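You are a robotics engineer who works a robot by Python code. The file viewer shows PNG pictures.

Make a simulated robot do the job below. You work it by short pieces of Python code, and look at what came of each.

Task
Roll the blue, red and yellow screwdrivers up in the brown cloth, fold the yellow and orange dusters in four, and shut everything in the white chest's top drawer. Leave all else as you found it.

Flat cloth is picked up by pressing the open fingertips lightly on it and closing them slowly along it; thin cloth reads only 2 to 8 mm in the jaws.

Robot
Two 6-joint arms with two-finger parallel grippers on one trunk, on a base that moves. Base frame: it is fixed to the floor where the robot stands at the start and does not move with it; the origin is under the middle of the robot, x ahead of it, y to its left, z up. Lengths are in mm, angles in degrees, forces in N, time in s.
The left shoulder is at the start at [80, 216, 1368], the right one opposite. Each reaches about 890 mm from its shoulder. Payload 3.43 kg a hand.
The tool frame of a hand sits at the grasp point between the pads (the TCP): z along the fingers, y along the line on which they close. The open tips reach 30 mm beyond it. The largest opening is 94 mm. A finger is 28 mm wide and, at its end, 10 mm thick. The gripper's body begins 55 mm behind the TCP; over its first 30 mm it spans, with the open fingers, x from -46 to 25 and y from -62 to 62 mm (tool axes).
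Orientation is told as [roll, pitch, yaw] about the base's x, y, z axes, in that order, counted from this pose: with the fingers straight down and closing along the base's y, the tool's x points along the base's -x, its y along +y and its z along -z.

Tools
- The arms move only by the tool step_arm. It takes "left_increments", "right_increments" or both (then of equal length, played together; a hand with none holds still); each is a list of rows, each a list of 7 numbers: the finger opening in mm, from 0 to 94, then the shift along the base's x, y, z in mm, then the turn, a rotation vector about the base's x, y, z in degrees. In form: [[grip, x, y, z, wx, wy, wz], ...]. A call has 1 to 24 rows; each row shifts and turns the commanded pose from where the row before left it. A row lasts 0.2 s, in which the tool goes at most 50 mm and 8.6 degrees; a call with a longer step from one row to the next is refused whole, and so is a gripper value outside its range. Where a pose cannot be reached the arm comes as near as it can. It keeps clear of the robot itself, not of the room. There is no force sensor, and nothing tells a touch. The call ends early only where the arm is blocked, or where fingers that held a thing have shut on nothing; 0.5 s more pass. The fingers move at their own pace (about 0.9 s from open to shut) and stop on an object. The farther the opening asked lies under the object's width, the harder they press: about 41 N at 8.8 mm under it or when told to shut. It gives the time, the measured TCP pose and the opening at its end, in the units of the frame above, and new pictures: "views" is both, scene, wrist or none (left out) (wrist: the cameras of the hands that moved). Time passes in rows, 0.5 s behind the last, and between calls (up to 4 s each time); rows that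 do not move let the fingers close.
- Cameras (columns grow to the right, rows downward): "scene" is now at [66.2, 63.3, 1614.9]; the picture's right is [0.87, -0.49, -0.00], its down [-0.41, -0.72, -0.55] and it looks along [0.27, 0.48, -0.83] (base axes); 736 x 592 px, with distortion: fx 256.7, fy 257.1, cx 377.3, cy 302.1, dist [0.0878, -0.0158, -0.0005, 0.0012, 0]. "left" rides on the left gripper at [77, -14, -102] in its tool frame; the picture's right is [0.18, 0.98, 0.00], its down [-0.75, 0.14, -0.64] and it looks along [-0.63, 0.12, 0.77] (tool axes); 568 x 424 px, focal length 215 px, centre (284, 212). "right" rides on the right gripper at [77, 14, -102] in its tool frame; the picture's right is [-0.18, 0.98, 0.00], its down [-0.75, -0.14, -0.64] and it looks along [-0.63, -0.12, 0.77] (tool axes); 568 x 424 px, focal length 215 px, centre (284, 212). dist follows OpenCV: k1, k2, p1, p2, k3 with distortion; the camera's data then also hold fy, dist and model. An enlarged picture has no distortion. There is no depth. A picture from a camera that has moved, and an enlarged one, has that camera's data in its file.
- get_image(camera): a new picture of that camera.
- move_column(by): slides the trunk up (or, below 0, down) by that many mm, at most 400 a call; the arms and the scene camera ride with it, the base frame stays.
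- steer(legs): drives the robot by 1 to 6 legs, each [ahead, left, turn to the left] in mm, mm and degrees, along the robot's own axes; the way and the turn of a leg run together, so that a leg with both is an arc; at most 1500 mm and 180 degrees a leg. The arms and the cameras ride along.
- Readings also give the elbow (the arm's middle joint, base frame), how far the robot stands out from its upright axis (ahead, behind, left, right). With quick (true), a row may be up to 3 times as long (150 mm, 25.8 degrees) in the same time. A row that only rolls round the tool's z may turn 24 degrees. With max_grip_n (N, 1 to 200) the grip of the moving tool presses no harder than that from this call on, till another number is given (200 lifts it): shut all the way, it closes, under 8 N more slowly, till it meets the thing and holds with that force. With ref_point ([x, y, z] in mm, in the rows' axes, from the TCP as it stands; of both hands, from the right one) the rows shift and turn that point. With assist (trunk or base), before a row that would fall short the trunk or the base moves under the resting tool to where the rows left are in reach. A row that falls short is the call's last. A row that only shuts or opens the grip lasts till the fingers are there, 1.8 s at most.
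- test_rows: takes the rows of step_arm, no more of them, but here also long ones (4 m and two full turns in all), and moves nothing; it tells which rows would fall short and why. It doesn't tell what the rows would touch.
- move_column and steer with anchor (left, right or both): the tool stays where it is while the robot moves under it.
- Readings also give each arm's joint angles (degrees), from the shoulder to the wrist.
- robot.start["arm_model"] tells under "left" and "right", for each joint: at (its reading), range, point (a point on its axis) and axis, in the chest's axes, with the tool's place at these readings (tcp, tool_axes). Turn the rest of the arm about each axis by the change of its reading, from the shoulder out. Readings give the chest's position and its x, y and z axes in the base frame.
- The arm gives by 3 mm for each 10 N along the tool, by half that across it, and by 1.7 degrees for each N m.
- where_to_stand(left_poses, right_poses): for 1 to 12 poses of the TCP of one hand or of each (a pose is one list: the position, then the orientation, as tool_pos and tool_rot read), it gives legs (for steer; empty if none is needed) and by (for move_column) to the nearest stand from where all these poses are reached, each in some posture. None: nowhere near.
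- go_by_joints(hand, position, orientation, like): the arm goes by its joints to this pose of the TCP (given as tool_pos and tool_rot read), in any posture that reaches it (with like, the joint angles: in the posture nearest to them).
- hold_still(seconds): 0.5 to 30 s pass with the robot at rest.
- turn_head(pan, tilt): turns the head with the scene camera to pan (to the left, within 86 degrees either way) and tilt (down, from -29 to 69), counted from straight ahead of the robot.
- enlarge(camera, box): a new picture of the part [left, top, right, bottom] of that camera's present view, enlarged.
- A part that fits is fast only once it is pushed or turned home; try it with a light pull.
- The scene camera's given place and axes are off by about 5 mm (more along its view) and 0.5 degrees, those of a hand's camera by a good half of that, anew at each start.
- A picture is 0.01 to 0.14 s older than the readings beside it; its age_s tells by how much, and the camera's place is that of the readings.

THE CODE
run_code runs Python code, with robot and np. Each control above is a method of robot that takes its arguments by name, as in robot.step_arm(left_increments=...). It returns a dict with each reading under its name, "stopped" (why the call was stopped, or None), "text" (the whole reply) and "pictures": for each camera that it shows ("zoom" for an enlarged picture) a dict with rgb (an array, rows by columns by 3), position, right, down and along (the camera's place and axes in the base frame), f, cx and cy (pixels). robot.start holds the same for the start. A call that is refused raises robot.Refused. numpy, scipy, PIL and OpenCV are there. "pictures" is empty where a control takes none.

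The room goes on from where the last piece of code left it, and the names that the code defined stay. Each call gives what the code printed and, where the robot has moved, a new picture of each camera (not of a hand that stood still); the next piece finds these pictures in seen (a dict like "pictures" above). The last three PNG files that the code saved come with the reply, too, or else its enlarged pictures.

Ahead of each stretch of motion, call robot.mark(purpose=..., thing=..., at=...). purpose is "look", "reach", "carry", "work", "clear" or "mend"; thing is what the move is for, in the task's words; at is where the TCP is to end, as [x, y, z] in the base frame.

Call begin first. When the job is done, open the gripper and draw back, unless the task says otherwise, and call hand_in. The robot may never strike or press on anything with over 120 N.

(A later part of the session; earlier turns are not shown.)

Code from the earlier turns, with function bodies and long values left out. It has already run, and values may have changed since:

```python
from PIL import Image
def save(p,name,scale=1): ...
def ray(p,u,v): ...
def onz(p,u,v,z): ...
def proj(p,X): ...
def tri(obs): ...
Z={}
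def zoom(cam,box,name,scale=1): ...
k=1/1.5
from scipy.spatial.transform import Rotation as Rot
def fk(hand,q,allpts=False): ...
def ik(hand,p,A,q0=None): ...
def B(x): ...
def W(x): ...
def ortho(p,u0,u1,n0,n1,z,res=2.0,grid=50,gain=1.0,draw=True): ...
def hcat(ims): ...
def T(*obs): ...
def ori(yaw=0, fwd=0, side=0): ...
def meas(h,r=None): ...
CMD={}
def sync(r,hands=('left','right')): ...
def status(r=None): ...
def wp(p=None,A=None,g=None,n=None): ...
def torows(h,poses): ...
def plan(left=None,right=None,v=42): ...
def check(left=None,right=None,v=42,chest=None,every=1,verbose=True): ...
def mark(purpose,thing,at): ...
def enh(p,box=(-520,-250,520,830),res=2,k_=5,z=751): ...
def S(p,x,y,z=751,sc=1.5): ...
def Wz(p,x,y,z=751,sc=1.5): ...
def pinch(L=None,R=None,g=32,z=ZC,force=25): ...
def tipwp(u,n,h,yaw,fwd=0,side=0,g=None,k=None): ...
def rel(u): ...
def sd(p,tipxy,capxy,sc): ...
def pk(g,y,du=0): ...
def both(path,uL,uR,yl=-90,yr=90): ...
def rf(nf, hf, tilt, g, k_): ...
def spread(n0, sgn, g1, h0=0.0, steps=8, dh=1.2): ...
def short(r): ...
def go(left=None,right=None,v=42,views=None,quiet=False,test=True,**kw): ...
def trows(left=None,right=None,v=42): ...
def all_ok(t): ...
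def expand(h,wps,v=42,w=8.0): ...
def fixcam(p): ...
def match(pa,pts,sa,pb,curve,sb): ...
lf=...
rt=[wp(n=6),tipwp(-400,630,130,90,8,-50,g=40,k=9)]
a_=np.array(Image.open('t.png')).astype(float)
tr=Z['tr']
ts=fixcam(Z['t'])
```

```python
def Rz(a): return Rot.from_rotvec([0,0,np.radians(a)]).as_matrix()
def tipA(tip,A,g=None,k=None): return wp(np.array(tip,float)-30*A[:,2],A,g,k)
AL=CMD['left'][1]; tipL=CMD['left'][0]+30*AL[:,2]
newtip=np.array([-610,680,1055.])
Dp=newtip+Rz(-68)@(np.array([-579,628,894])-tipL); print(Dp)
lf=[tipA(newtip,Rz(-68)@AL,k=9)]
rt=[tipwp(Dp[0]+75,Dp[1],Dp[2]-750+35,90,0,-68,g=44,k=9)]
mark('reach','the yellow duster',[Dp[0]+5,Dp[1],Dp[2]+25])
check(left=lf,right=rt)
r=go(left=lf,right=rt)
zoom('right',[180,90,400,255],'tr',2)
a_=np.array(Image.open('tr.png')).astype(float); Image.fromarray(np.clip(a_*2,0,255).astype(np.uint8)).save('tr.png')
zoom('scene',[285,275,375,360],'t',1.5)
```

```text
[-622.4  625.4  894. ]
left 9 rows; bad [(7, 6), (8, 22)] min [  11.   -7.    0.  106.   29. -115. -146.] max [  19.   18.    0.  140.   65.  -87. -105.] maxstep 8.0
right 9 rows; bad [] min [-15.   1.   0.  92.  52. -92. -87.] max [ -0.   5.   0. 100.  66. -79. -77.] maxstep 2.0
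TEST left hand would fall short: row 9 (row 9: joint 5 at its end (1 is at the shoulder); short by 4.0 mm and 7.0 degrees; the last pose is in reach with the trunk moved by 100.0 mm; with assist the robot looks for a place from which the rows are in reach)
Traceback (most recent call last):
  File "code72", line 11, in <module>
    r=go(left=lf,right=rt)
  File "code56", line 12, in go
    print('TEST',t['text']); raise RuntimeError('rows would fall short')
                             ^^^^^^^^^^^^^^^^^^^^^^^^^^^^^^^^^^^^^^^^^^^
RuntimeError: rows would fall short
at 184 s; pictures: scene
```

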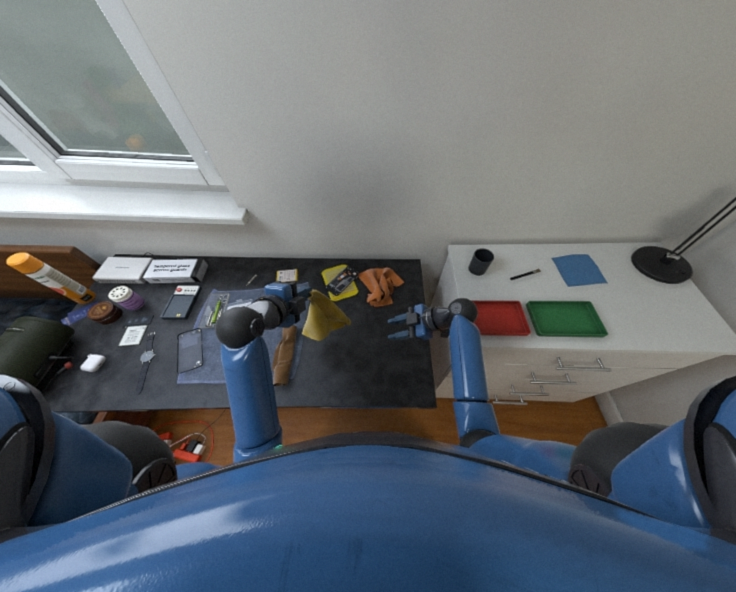

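```python
ROT=-60
newtip=np.array([-530,660,1045.])
Dp=newtip+Rz(ROT)@(np.array([-579,628,894])-tipL); print(Dp)
AR=Rz(12)@ori(90,0,-68)
lf=[tipA(newtip,Rz(ROT)@AL,k=9)]
rt=[tipA(Dp+Rz(12)@np.array([70,0,35]),AR,g=44,k=9)]
mark('reach','the yellow duster',[Dp[0]+5,Dp[1],Dp[2]+25])
check(left=lf,right=rt)
r=go(left=lf,right=rt)
zoom('right',[180,90,400,255],'tr',2)
a_=np.array(Image.open('tr.png')).astype(float); Image.fromarray(np.clip(a_*2,0,255).astype(np.uint8)).save('tr.png')
zoom('scene',[310,275,410,365],'t',1.5)
```

```text
[-534.7  604.2  884. ]
left 9 rows; bad [] min [   8.   -8.    0.  117.   27. -109. -135.] max [  11.   11.    0.  141.   58.  -85. -103.] maxstep 6.0
right 9 rows; bad [] min [  -3.    2.    0.   85.   52. -100.  -89.] max [  1.  10.   0.  99.  68. -94. -88.] maxstep 2.0
t 186.1 stopped None chest [-444.  169. 1368.]
  left [-554.1  655.3 1063.2] err [-0.5 -0.   0.4] [-0.2 -0.2 -0.3] gap 1.9 q [8.5, 11.1, 0.0, 116.8, 58.8, -109.8, -135.3]
  right [-436.3  624.3  930.8] err [ 2.7 -0.2  0.6] [-0.  -0.3  0.1] gap 43.3 q [-3.0, 9.4, 0.0, 85.9, 68.3, -100.3, -88.4]
at 188 s; pictures: scene, right, left, tr.png, t.png
```

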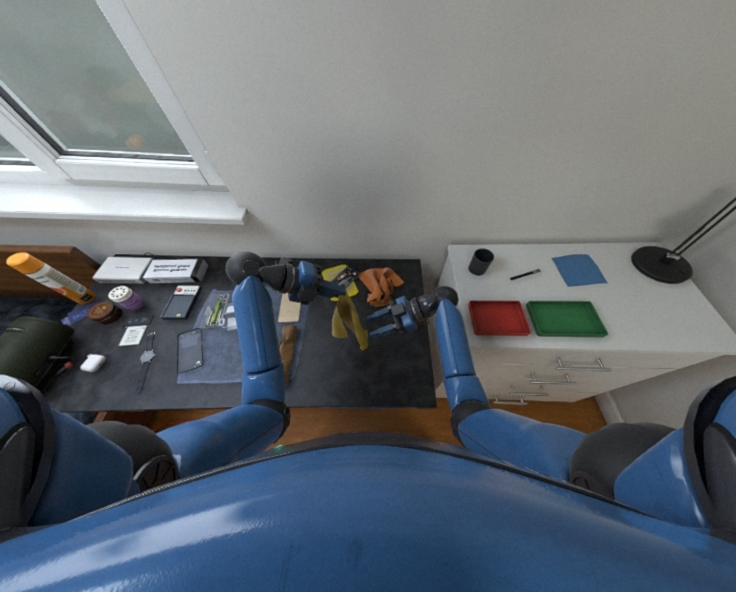

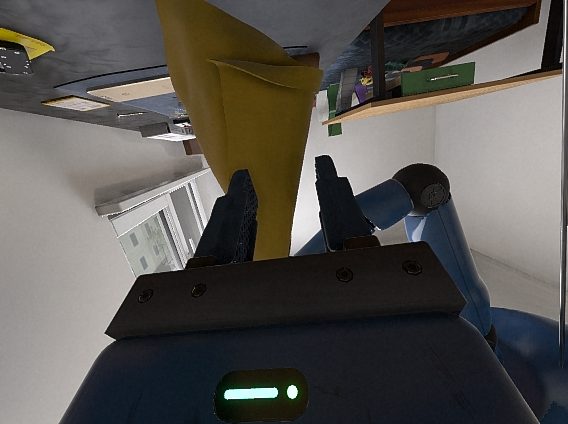

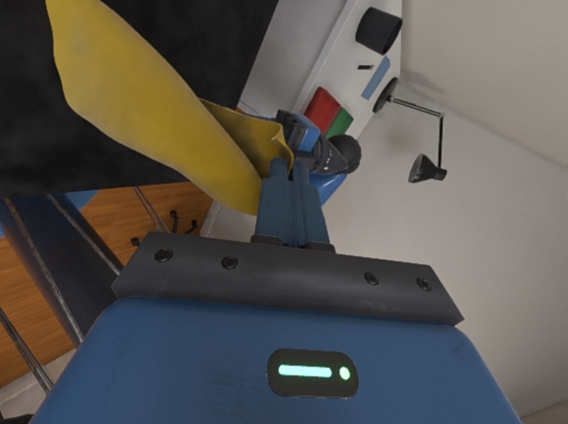

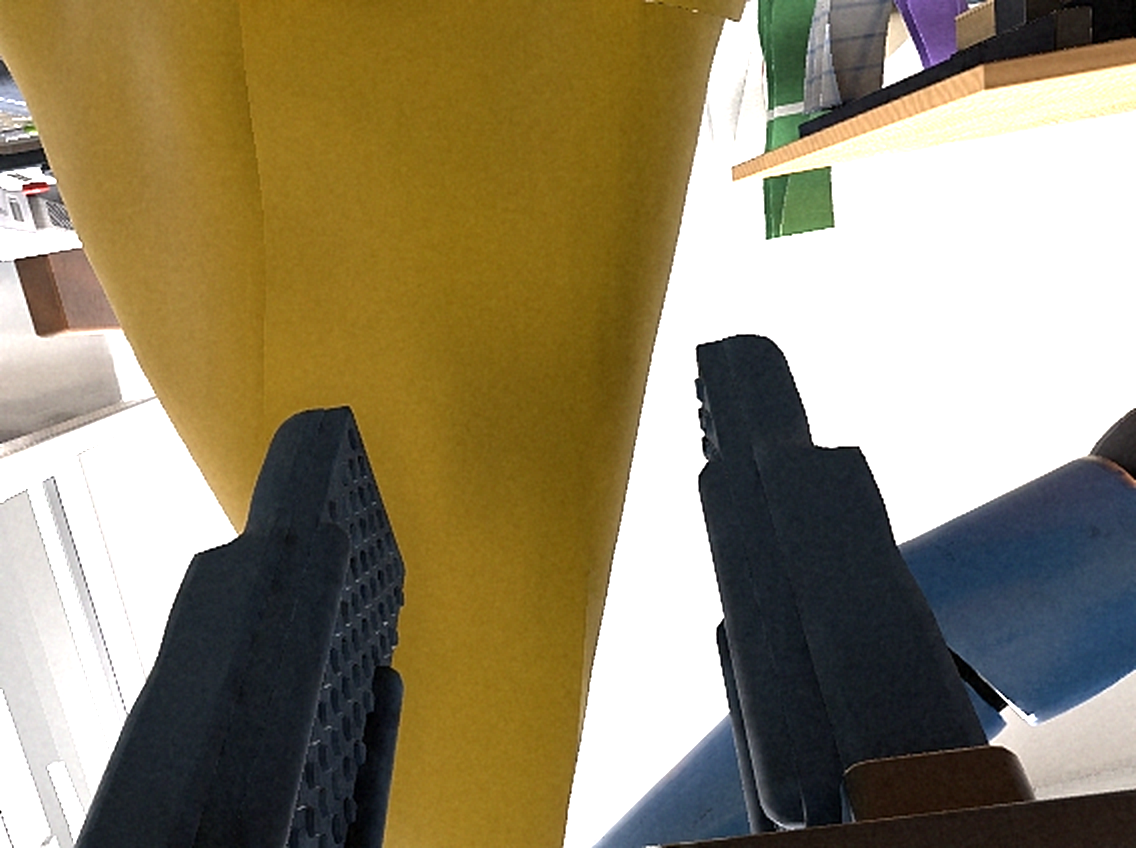

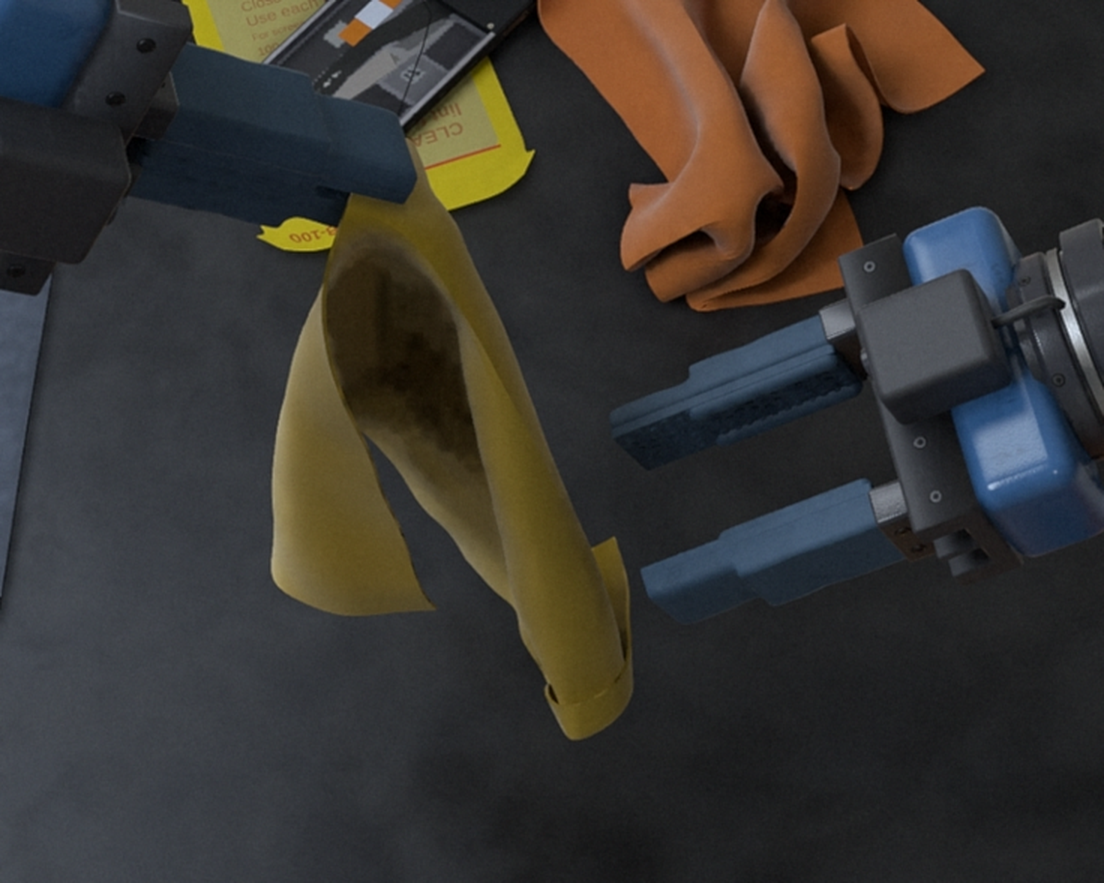

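```python
mark('work','the yellow duster',[-590,650,1070])
r=robot.move_column(by=125); sync(r); status()
lf=[tipwp(-570,665,350,-105,35,5,k=5),tipwp(-610,660,300,-90,14,-45,k=7)]
rt=[tipwp(-390,640,165,90,0,-68,k=6)]
check(left=lf,right=rt)
r=go(left=lf,right=rt)
zoom('scene',[280,280,390,370],'t',1.5)
zoom('right',[180,60,400,260],'tr',1.7)
a_=np.array(Image.open('tr.png')).astype(float); Image.fromarray(np.clip(a_*2,0,255).astype(np.uint8)).save('tr.png')
```

```text
t 190.1 stopped None chest [-444.  169. 1492.]
  left [-554.5  654.9 1187. ] err [0. 0. 0.] [0. 0. 0.] gap 1.9 q [8.5, 11.0, 0.0, 116.9, 58.7, -109.7, -135.3]
  right [-436.2  623.6 1055.7] err [0. 0. 0.] [0. 0. 0.] gap 43.3 q [-3.0, 9.3, 0.0, 86.2, 68.3, -100.4, -88.2]
left 15 rows; bad [] min [ -30.   -3.    0.   95.  -50. -114. -132.] max [  8.  13.   0. 132.  53. -92. -73.] maxstep 9.0
right 15 rows; bad [] min [  -1.    9.    0.   59.   67.  -99. -111.] max [  8.  11.   0.  83.  68. -90. -92.] maxstep 6.0
t 194.0 stopped None chest [-444.  169. 1492.]
  left [-588.4  655.  1071.8] err [0.3 0.1 1.2] [-0.3  0.2 -0.2] gap 2.1 q [-30.3, 12.9, 0.0, 95.5, -50.1, -114.6, -73.7]
  right [-362.8  640.   926.4] err [-0.6 -0.   0.2] [0.2 0.3 0. ] gap 43.3 q [8.2, 11.4, 0.0, 58.9, 66.9, -90.0, -111.4]
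at 195 s; pictures: scene, right, left, t.png, tr.png
```

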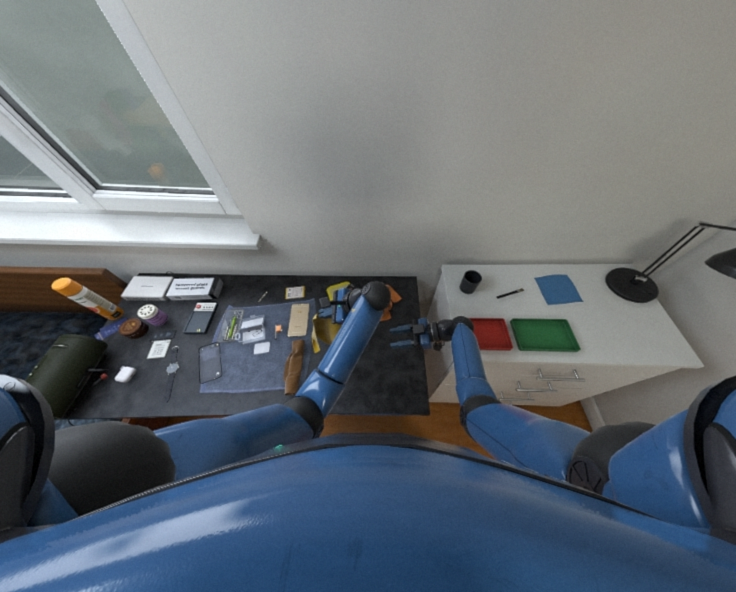

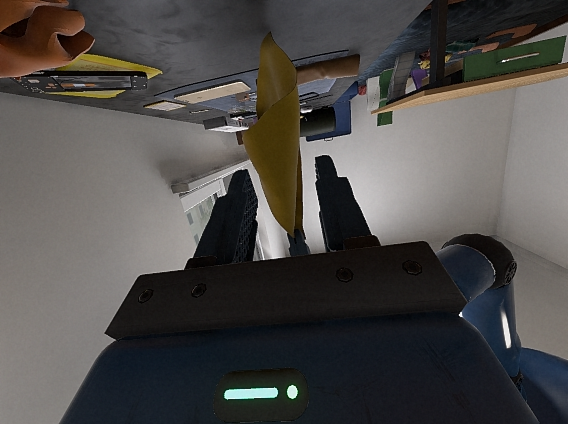

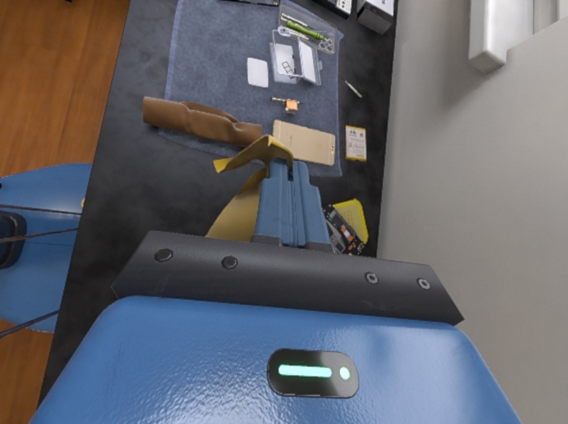

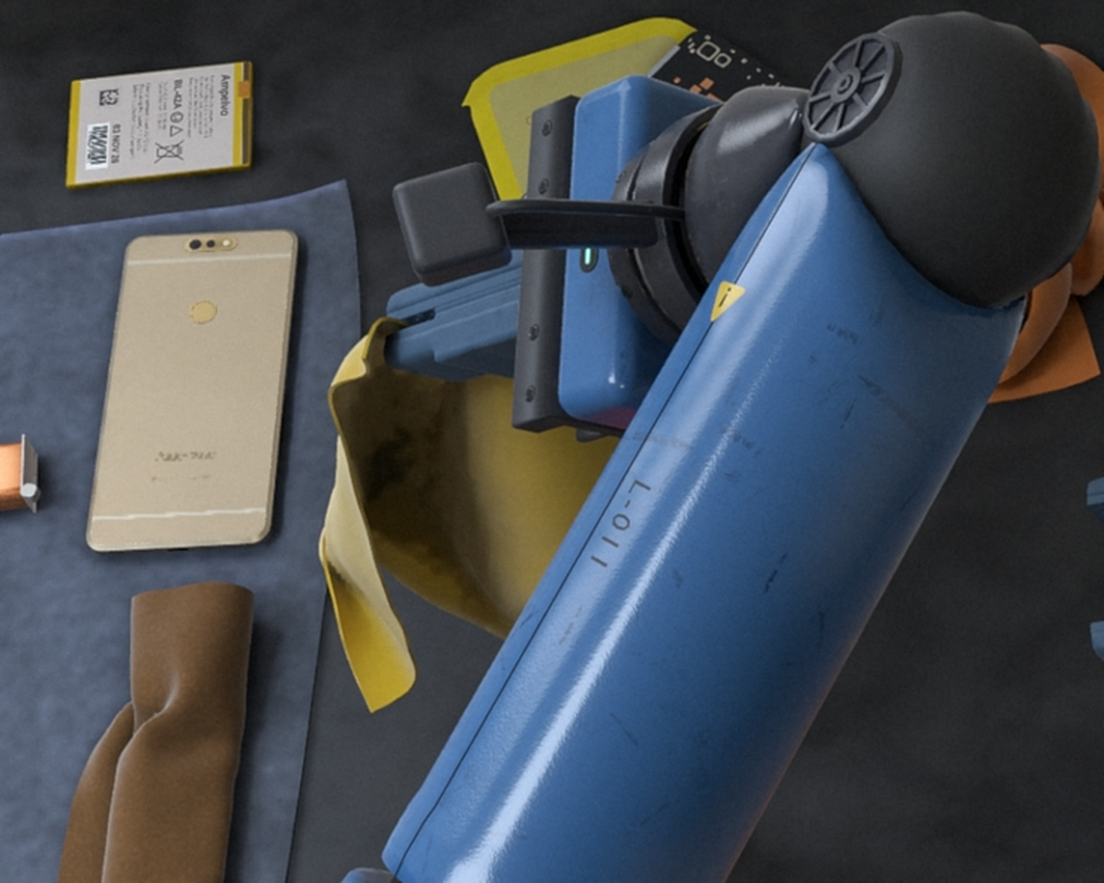

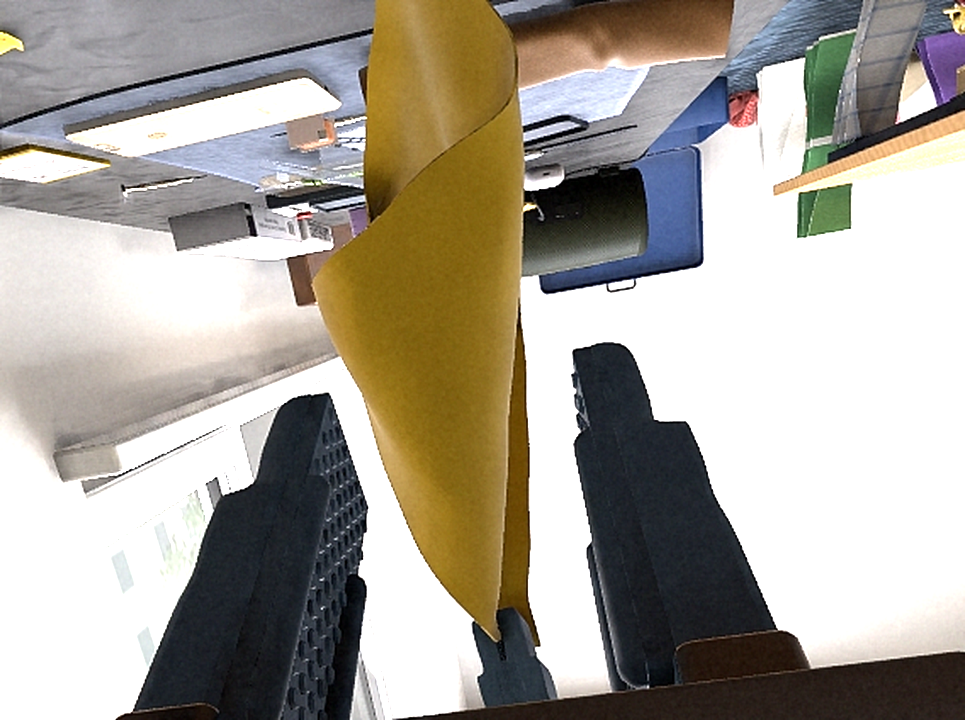

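```python
zoom('scene',[303,308,348,360],'t',1.5)
zoom('left',[195,120,315,245],'tl',2)
zoom('right',[225,20,345,150],'tr',2)
a_=np.array(Image.open('tr.png')).astype(float); Image.fromarray(np.clip(a_*2,0,255).astype(np.uint8)).save('tr.png')
```

```text
at 196 s; pictures: t.png, tl.png, tr.png
```

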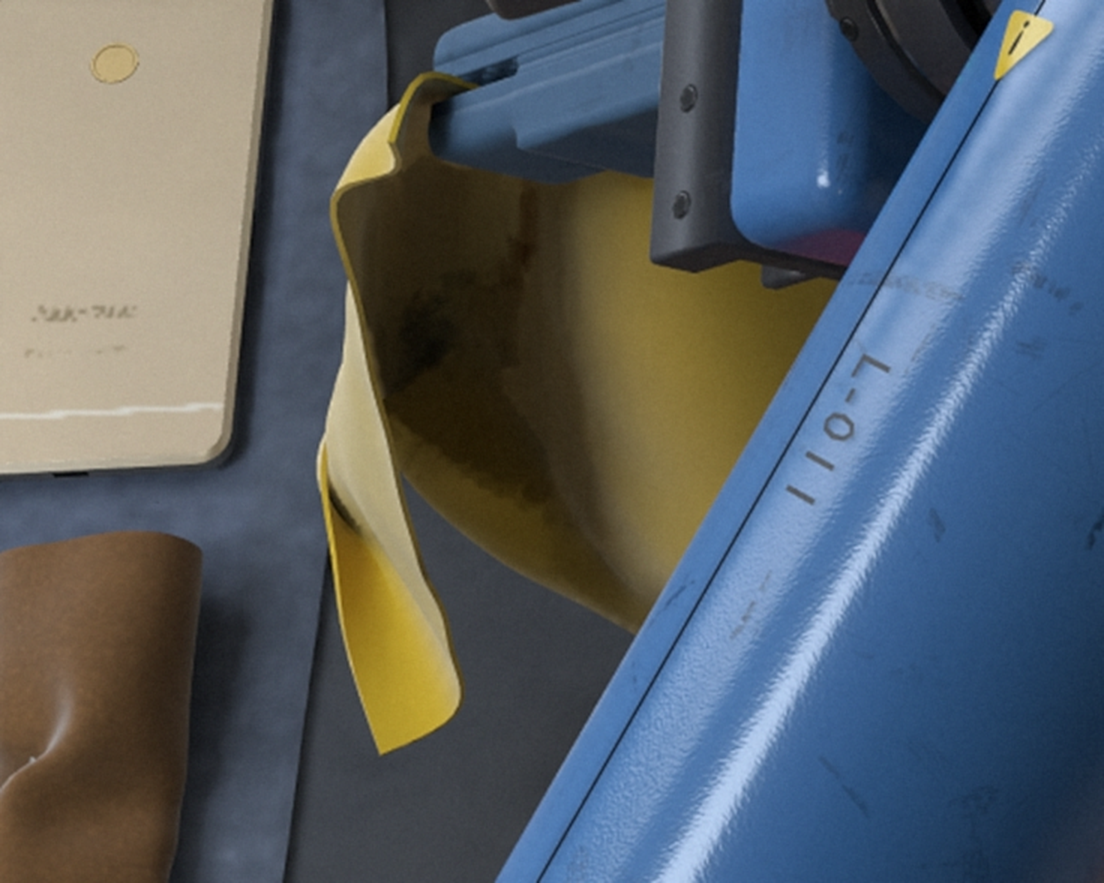

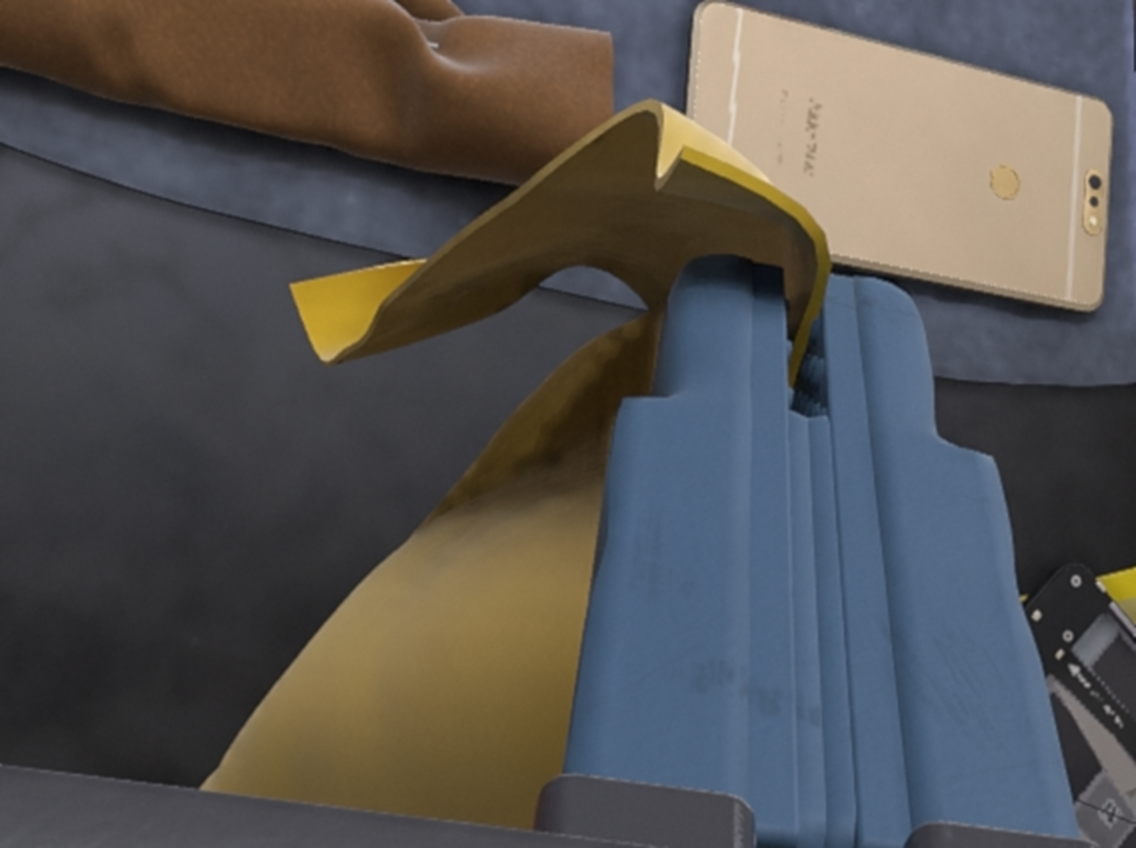

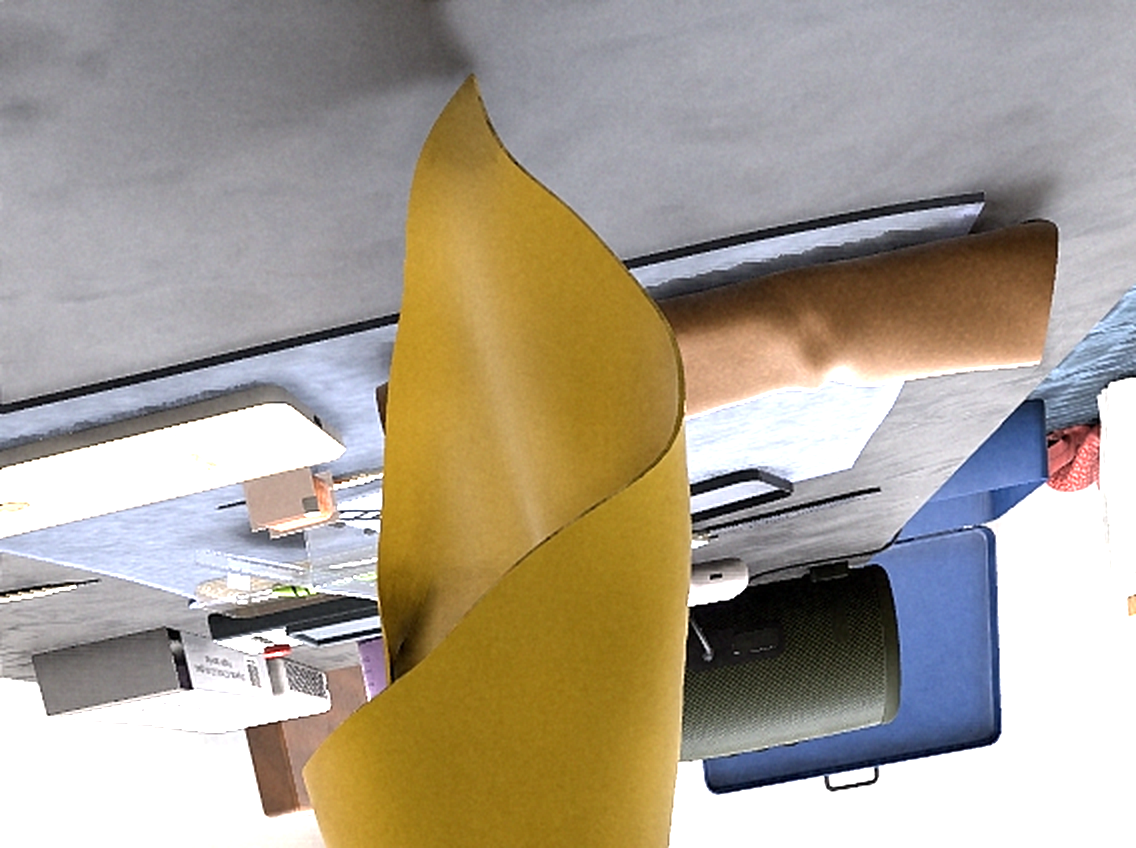

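```python
AL=CMD['left'][1]; tipL=CMD['left'][0]+30*AL[:,2]
for uu in (-560,-530,-500):
    o,d_=ray(Z['tr'],303/2,770/2); o=W(o);d_=W(d_); X=o+d_*(uu-o[0])/d_[0]; print(X,np.linalg.norm(X-tipL))
lf=[tipA([-600,690,1050],Rz(-78)@AL,k=10)]
rt=[tipwp(-450,610,165,90,0,-68,k=10)]
check(left=lf,right=rt)
r=go(left=lf,right=rt)
zoom('scene',[290,295,400,385],'t',1.5)
zoom('right',[180,60,400,260],'tr',1.7)
a_=np.array(Image.open('tr.png')).astype(float); Image.fromarray(np.clip(a_*2,0,255).astype(np.uint8)).save('tr.png')
```

```text
[-560.   702.3  876.3] 185.61345423620506
[-530.   695.1  877.8] 193.0992315166205
[-500.   687.9  879.3] 205.01251536351202
left 10 rows; bad [] min [ -31.  -11.    0.   99.  -50. -110. -150.] max [-12.  10.   0. 122.  -8. -65. -79.] maxstep 12.0
right 10 rows; bad [] min [  -1.    5.    0.   60.   67.  -89. -111.] max [   7.   11.    0.   67.   69.  -83. -106.] maxstep 1.0
t 198.8 stopped None chest [-444.  169. 1492.]
  left [-600.6  668.8 1071.9] err [0.  0.6 1.3] [-0.   0.2  0.2] gap 2.1 q [-11.7, -10.9, 0.0, 122.7, -8.2, -65.8, -150.3]
  right [-423.2  610.   926.5] err [-1.   0.   0.3] [0.1 0.2 0.1] gap 43.3 q [-0.6, 5.2, 0.0, 67.1, 69.4, -82.9, -106.5]
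at 200 s; pictures: scene, right, left, t.png, tr.png
```

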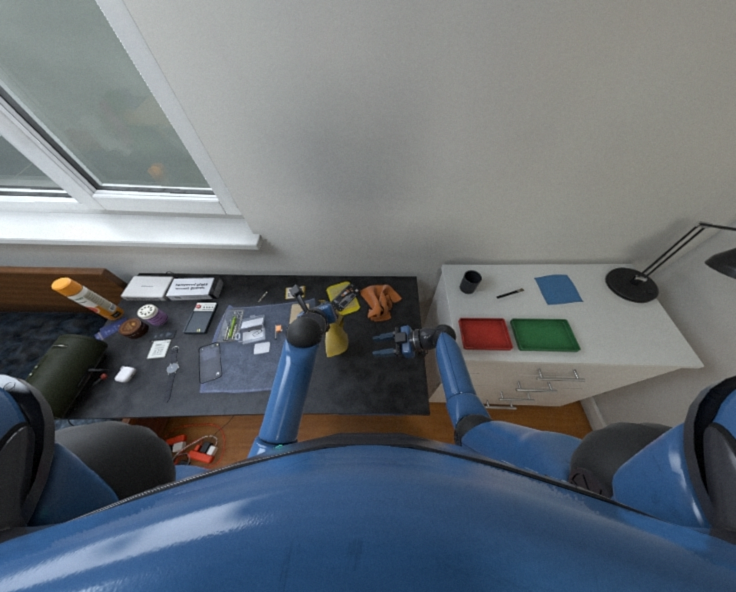

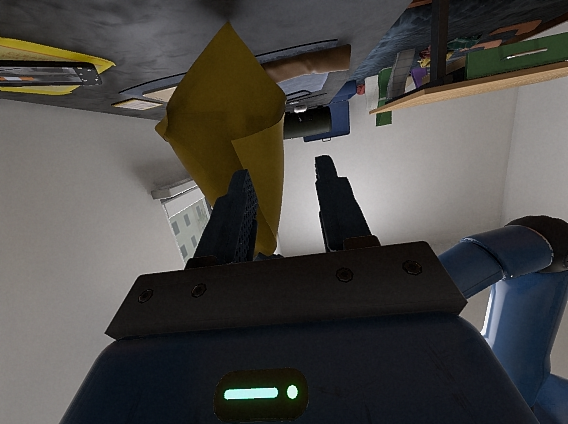

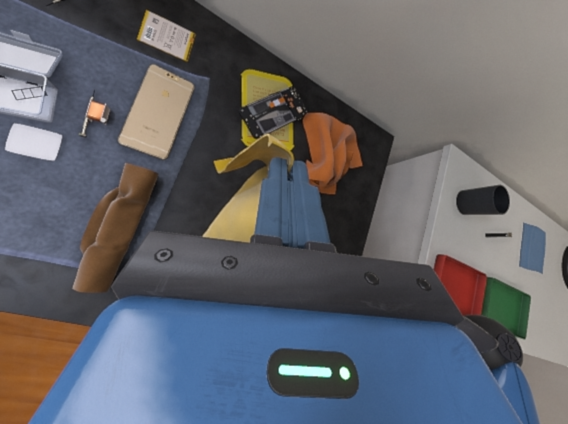

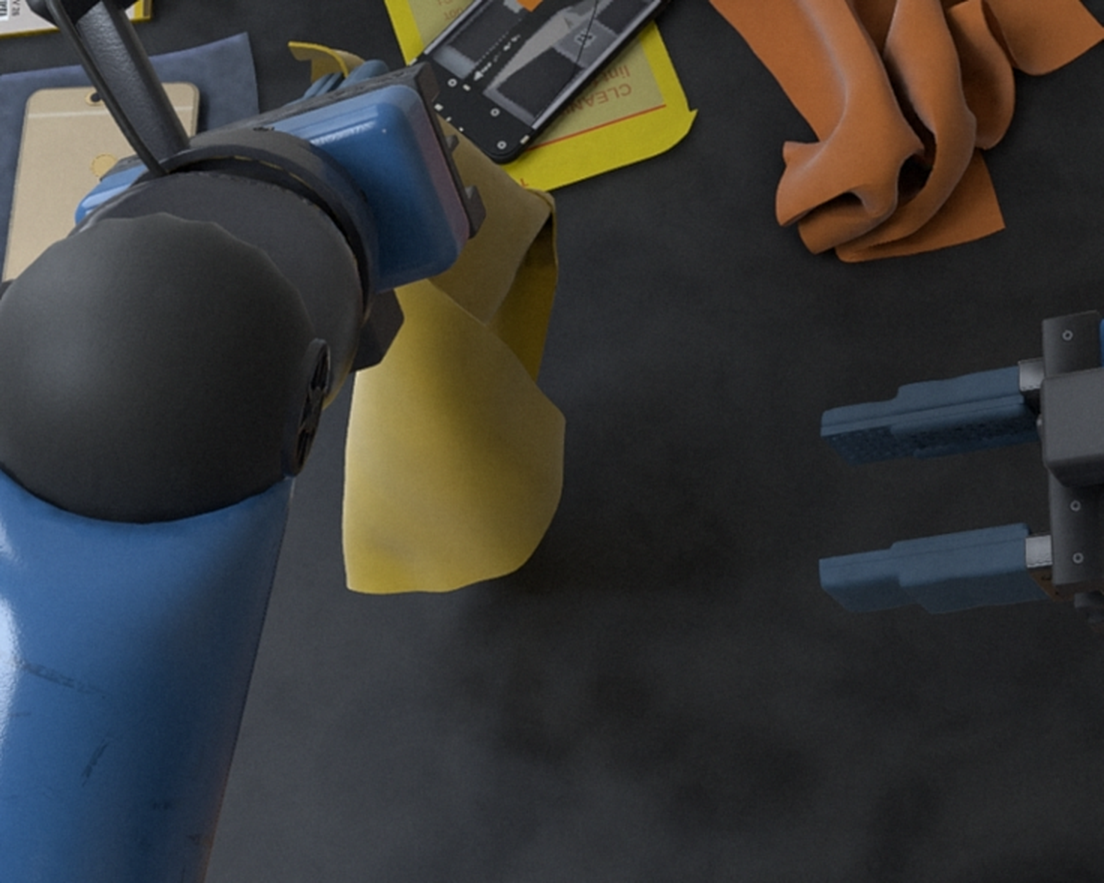

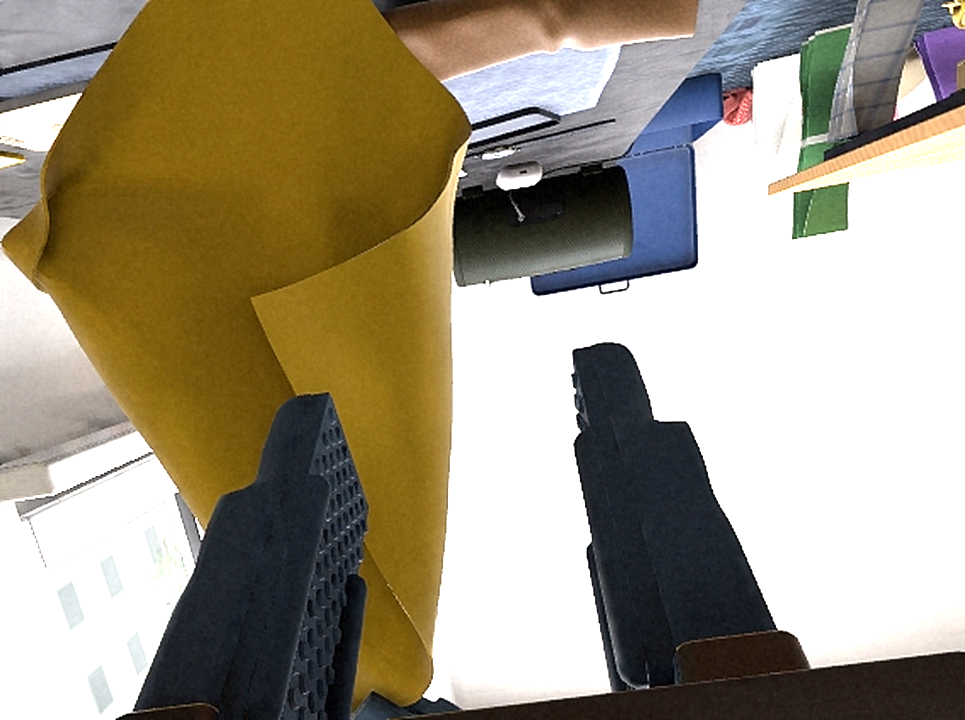

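```python
zoom('scene',[315,310,365,365],'t',1.5)
tr=Z['tr'];ts=fixcam(Z['t'])
```

```text
at 203 s; pictures: t.png
```

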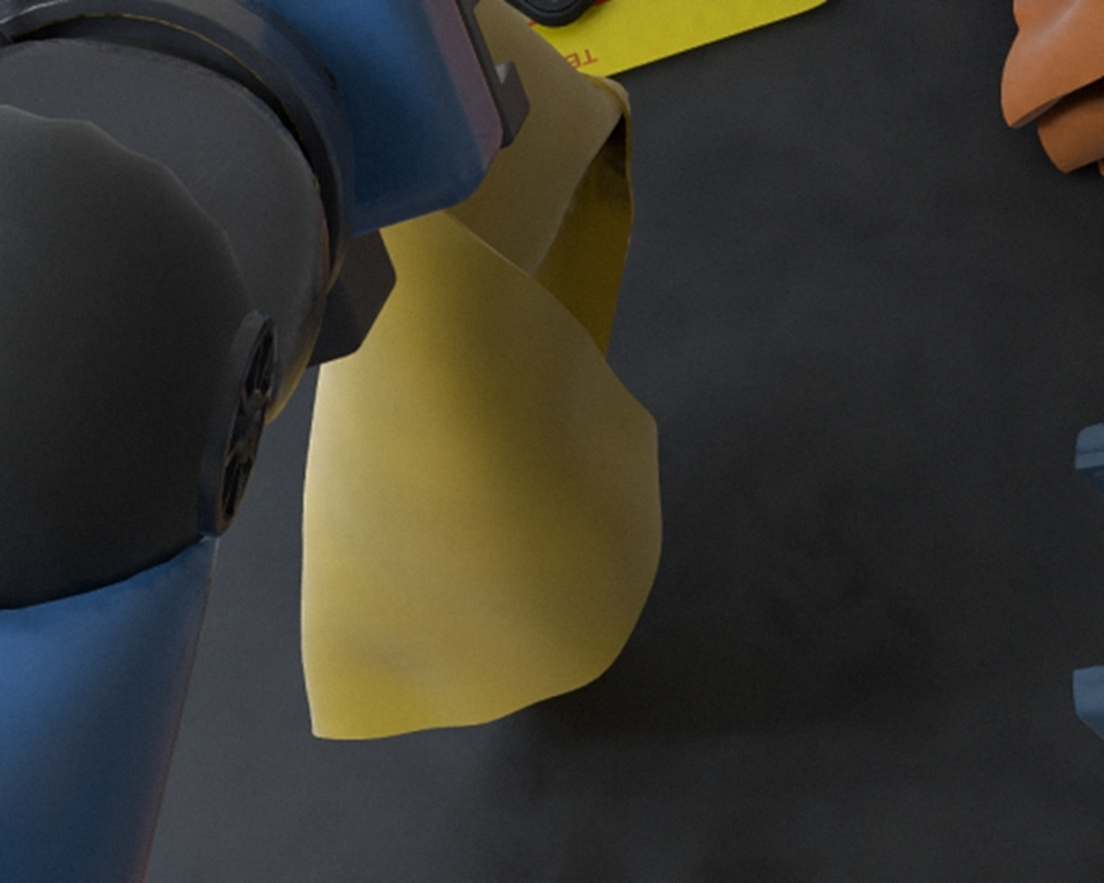

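```python
print('D',T((ts,656*k,422*k),(tr,250/1.7,297/1.7)))
print('AD');match(ts,[(608,360),(560,300),(490,247),(447,212)],1.5,tr,[(250,297),(272,345),(296,392),(365,540),(390,585),(425,650),(433,680)],1.7)
print('DC');match(tr,[(300,280),(350,260),(400,232),(435,205)],1.7,ts,[(656,422),(660,480),(661,540),(650,590),(625,645),(590,683),(480,722),(400,735),(315,737)],1.5)
print('lobe',T((ts,622*k,100*k),(tr,38/1.7,270/1.7)))
```

```text
D (array([-551.3,  671.5,  878. ]), [7.1, 7.1])
AD
(608, 360) [-564.  681.  879.] 2.0
(560, 300) [-571.  677.  913.] 0.0
(490, 247) [-582.  673.  946.] 0.2
(447, 212) [-588.  670.  969.] 0.2
DC
(300, 280) [-553.  662.  878.] 0.0
(350, 260) [-551.  645.  875.] 0.1
(400, 232) [-552.  628.  870.] 0.0
(435, 205) [-558.  617.  864.] 0.1
lobe (array([-569.6,  756.1,  859.2]), [1.2, 1.2])
at 203 s; pictures: none, as the robot has not moved
```

```python
AL=CMD['left'][1]
lf=[tipA([-560,770,1048],AL,k=3),tipA([-575,725,1010],AL,k=2),tipA([-605,650,935],AL,k=4),tipA([-625,595,880],AL,k=3)]
rt=[tipwp(-400,650,150,110,0,-35,g=36,k=6),tipwp(-400,670,110,130,0,-10,k=6)]
mark('work','the yellow duster',lf[-1]['p'])
check(left=lf,right=rt)
r=go(left=lf,right=rt)
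zoom('scene',[295,295,395,385],'t',1.5)
```

```text
left 12 rows; bad [] min [ -15.  -26.    0.  102.  -11.  -66. -149.] max [ -10.    3.    0.  118.   -9.  -31. -145.] maxstep 5.0
right 12 rows; bad [] min [ -17.    6.    0.   70.   10.  -86. -114.] max [  -1.   15.    0.   81.   63.  -83. -105.] maxstep 6.0
t 205.6 stopped None chest [-445.  169. 1492.]
  left [-625.8  572.9  901.4] err [-0.2 -0.2  0.8] [-0.   0.2  0.2] gap 2.1 q [-10.2, -25.6, 0.0, 102.7, -12.5, -31.4, -144.0]
  right [-395.6  669.8  890.4] err [-0.8 -0.2  0.9] [-0.2  0.4 -0.1] gap 37.2 q [-17.0, 14.6, 0.0, 71.6, 10.1, -83.3, -113.8]
at 206 s; pictures: scene, right, left, t.png
```

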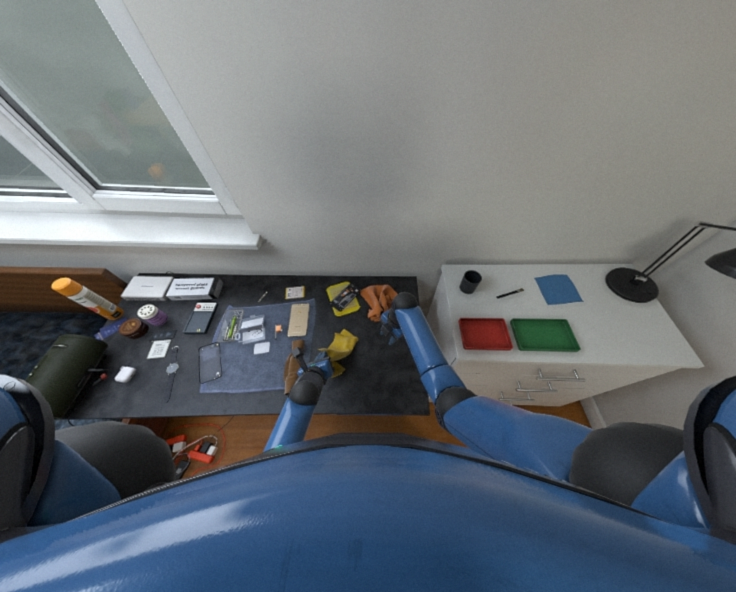

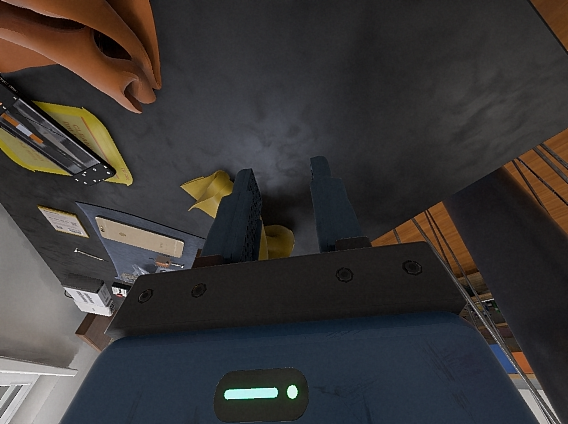

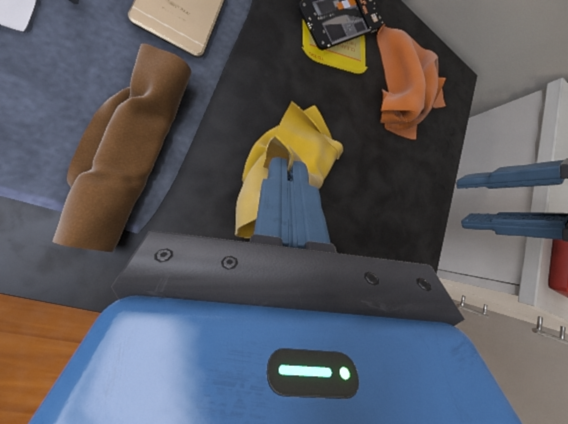

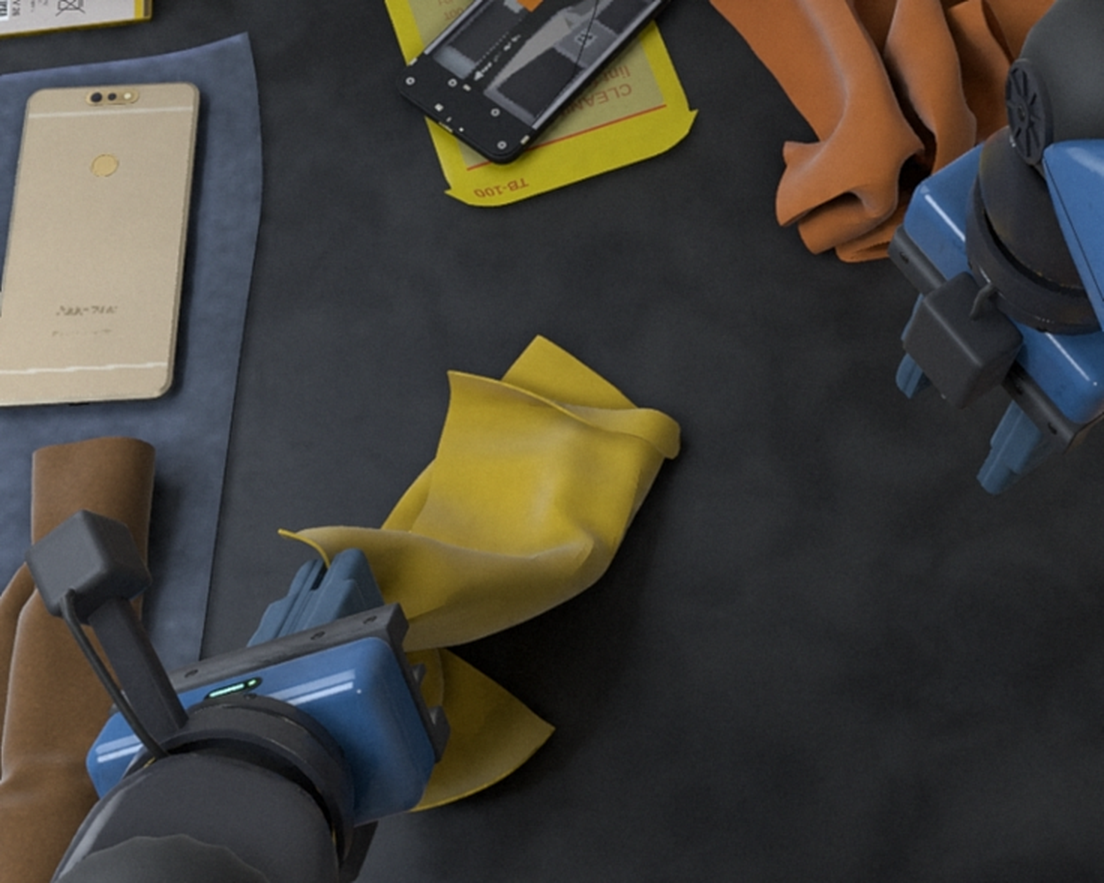

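```python
status()
```

```text
t 205.6 stopped None chest [-445.  169. 1492.]
  left [-625.8  572.9  901.4] err [-0.2 -0.2  0.8] [-0.   0.2  0.2] gap 2.1 q [-10.2, -25.6, 0.0, 102.7, -12.5, -31.4, -144.0]
  right [-395.6  669.8  890.4] err [-0.8 -0.2  0.9] [-0.2  0.4 -0.1] gap 37.2 q [-17.0, 14.6, 0.0, 71.6, 10.1, -83.3, -113.8]
at 206 s; pictures: none, as the robot has not moved
```

```python
sc=robot.get_image(camera='scene')['pictures']['scene']; save(sc,'sc.png',1.5)
zoom('scene',[270,270,420,420],'t',1.5)
pl=robot.get_image(camera='left')['pictures']['left']; pr=robot.get_image(camera='right')['pictures']['right']
im=np.concatenate([pl['rgb'],pr['rgb']],1); Image.fromarray(im).resize((int(im.shape[1]*1.5),int(im.shape[0]*1.5)),Image.BICUBIC).save('w.png')
```

```text
at 206 s; pictures: sc.png, t.png, w.png
```

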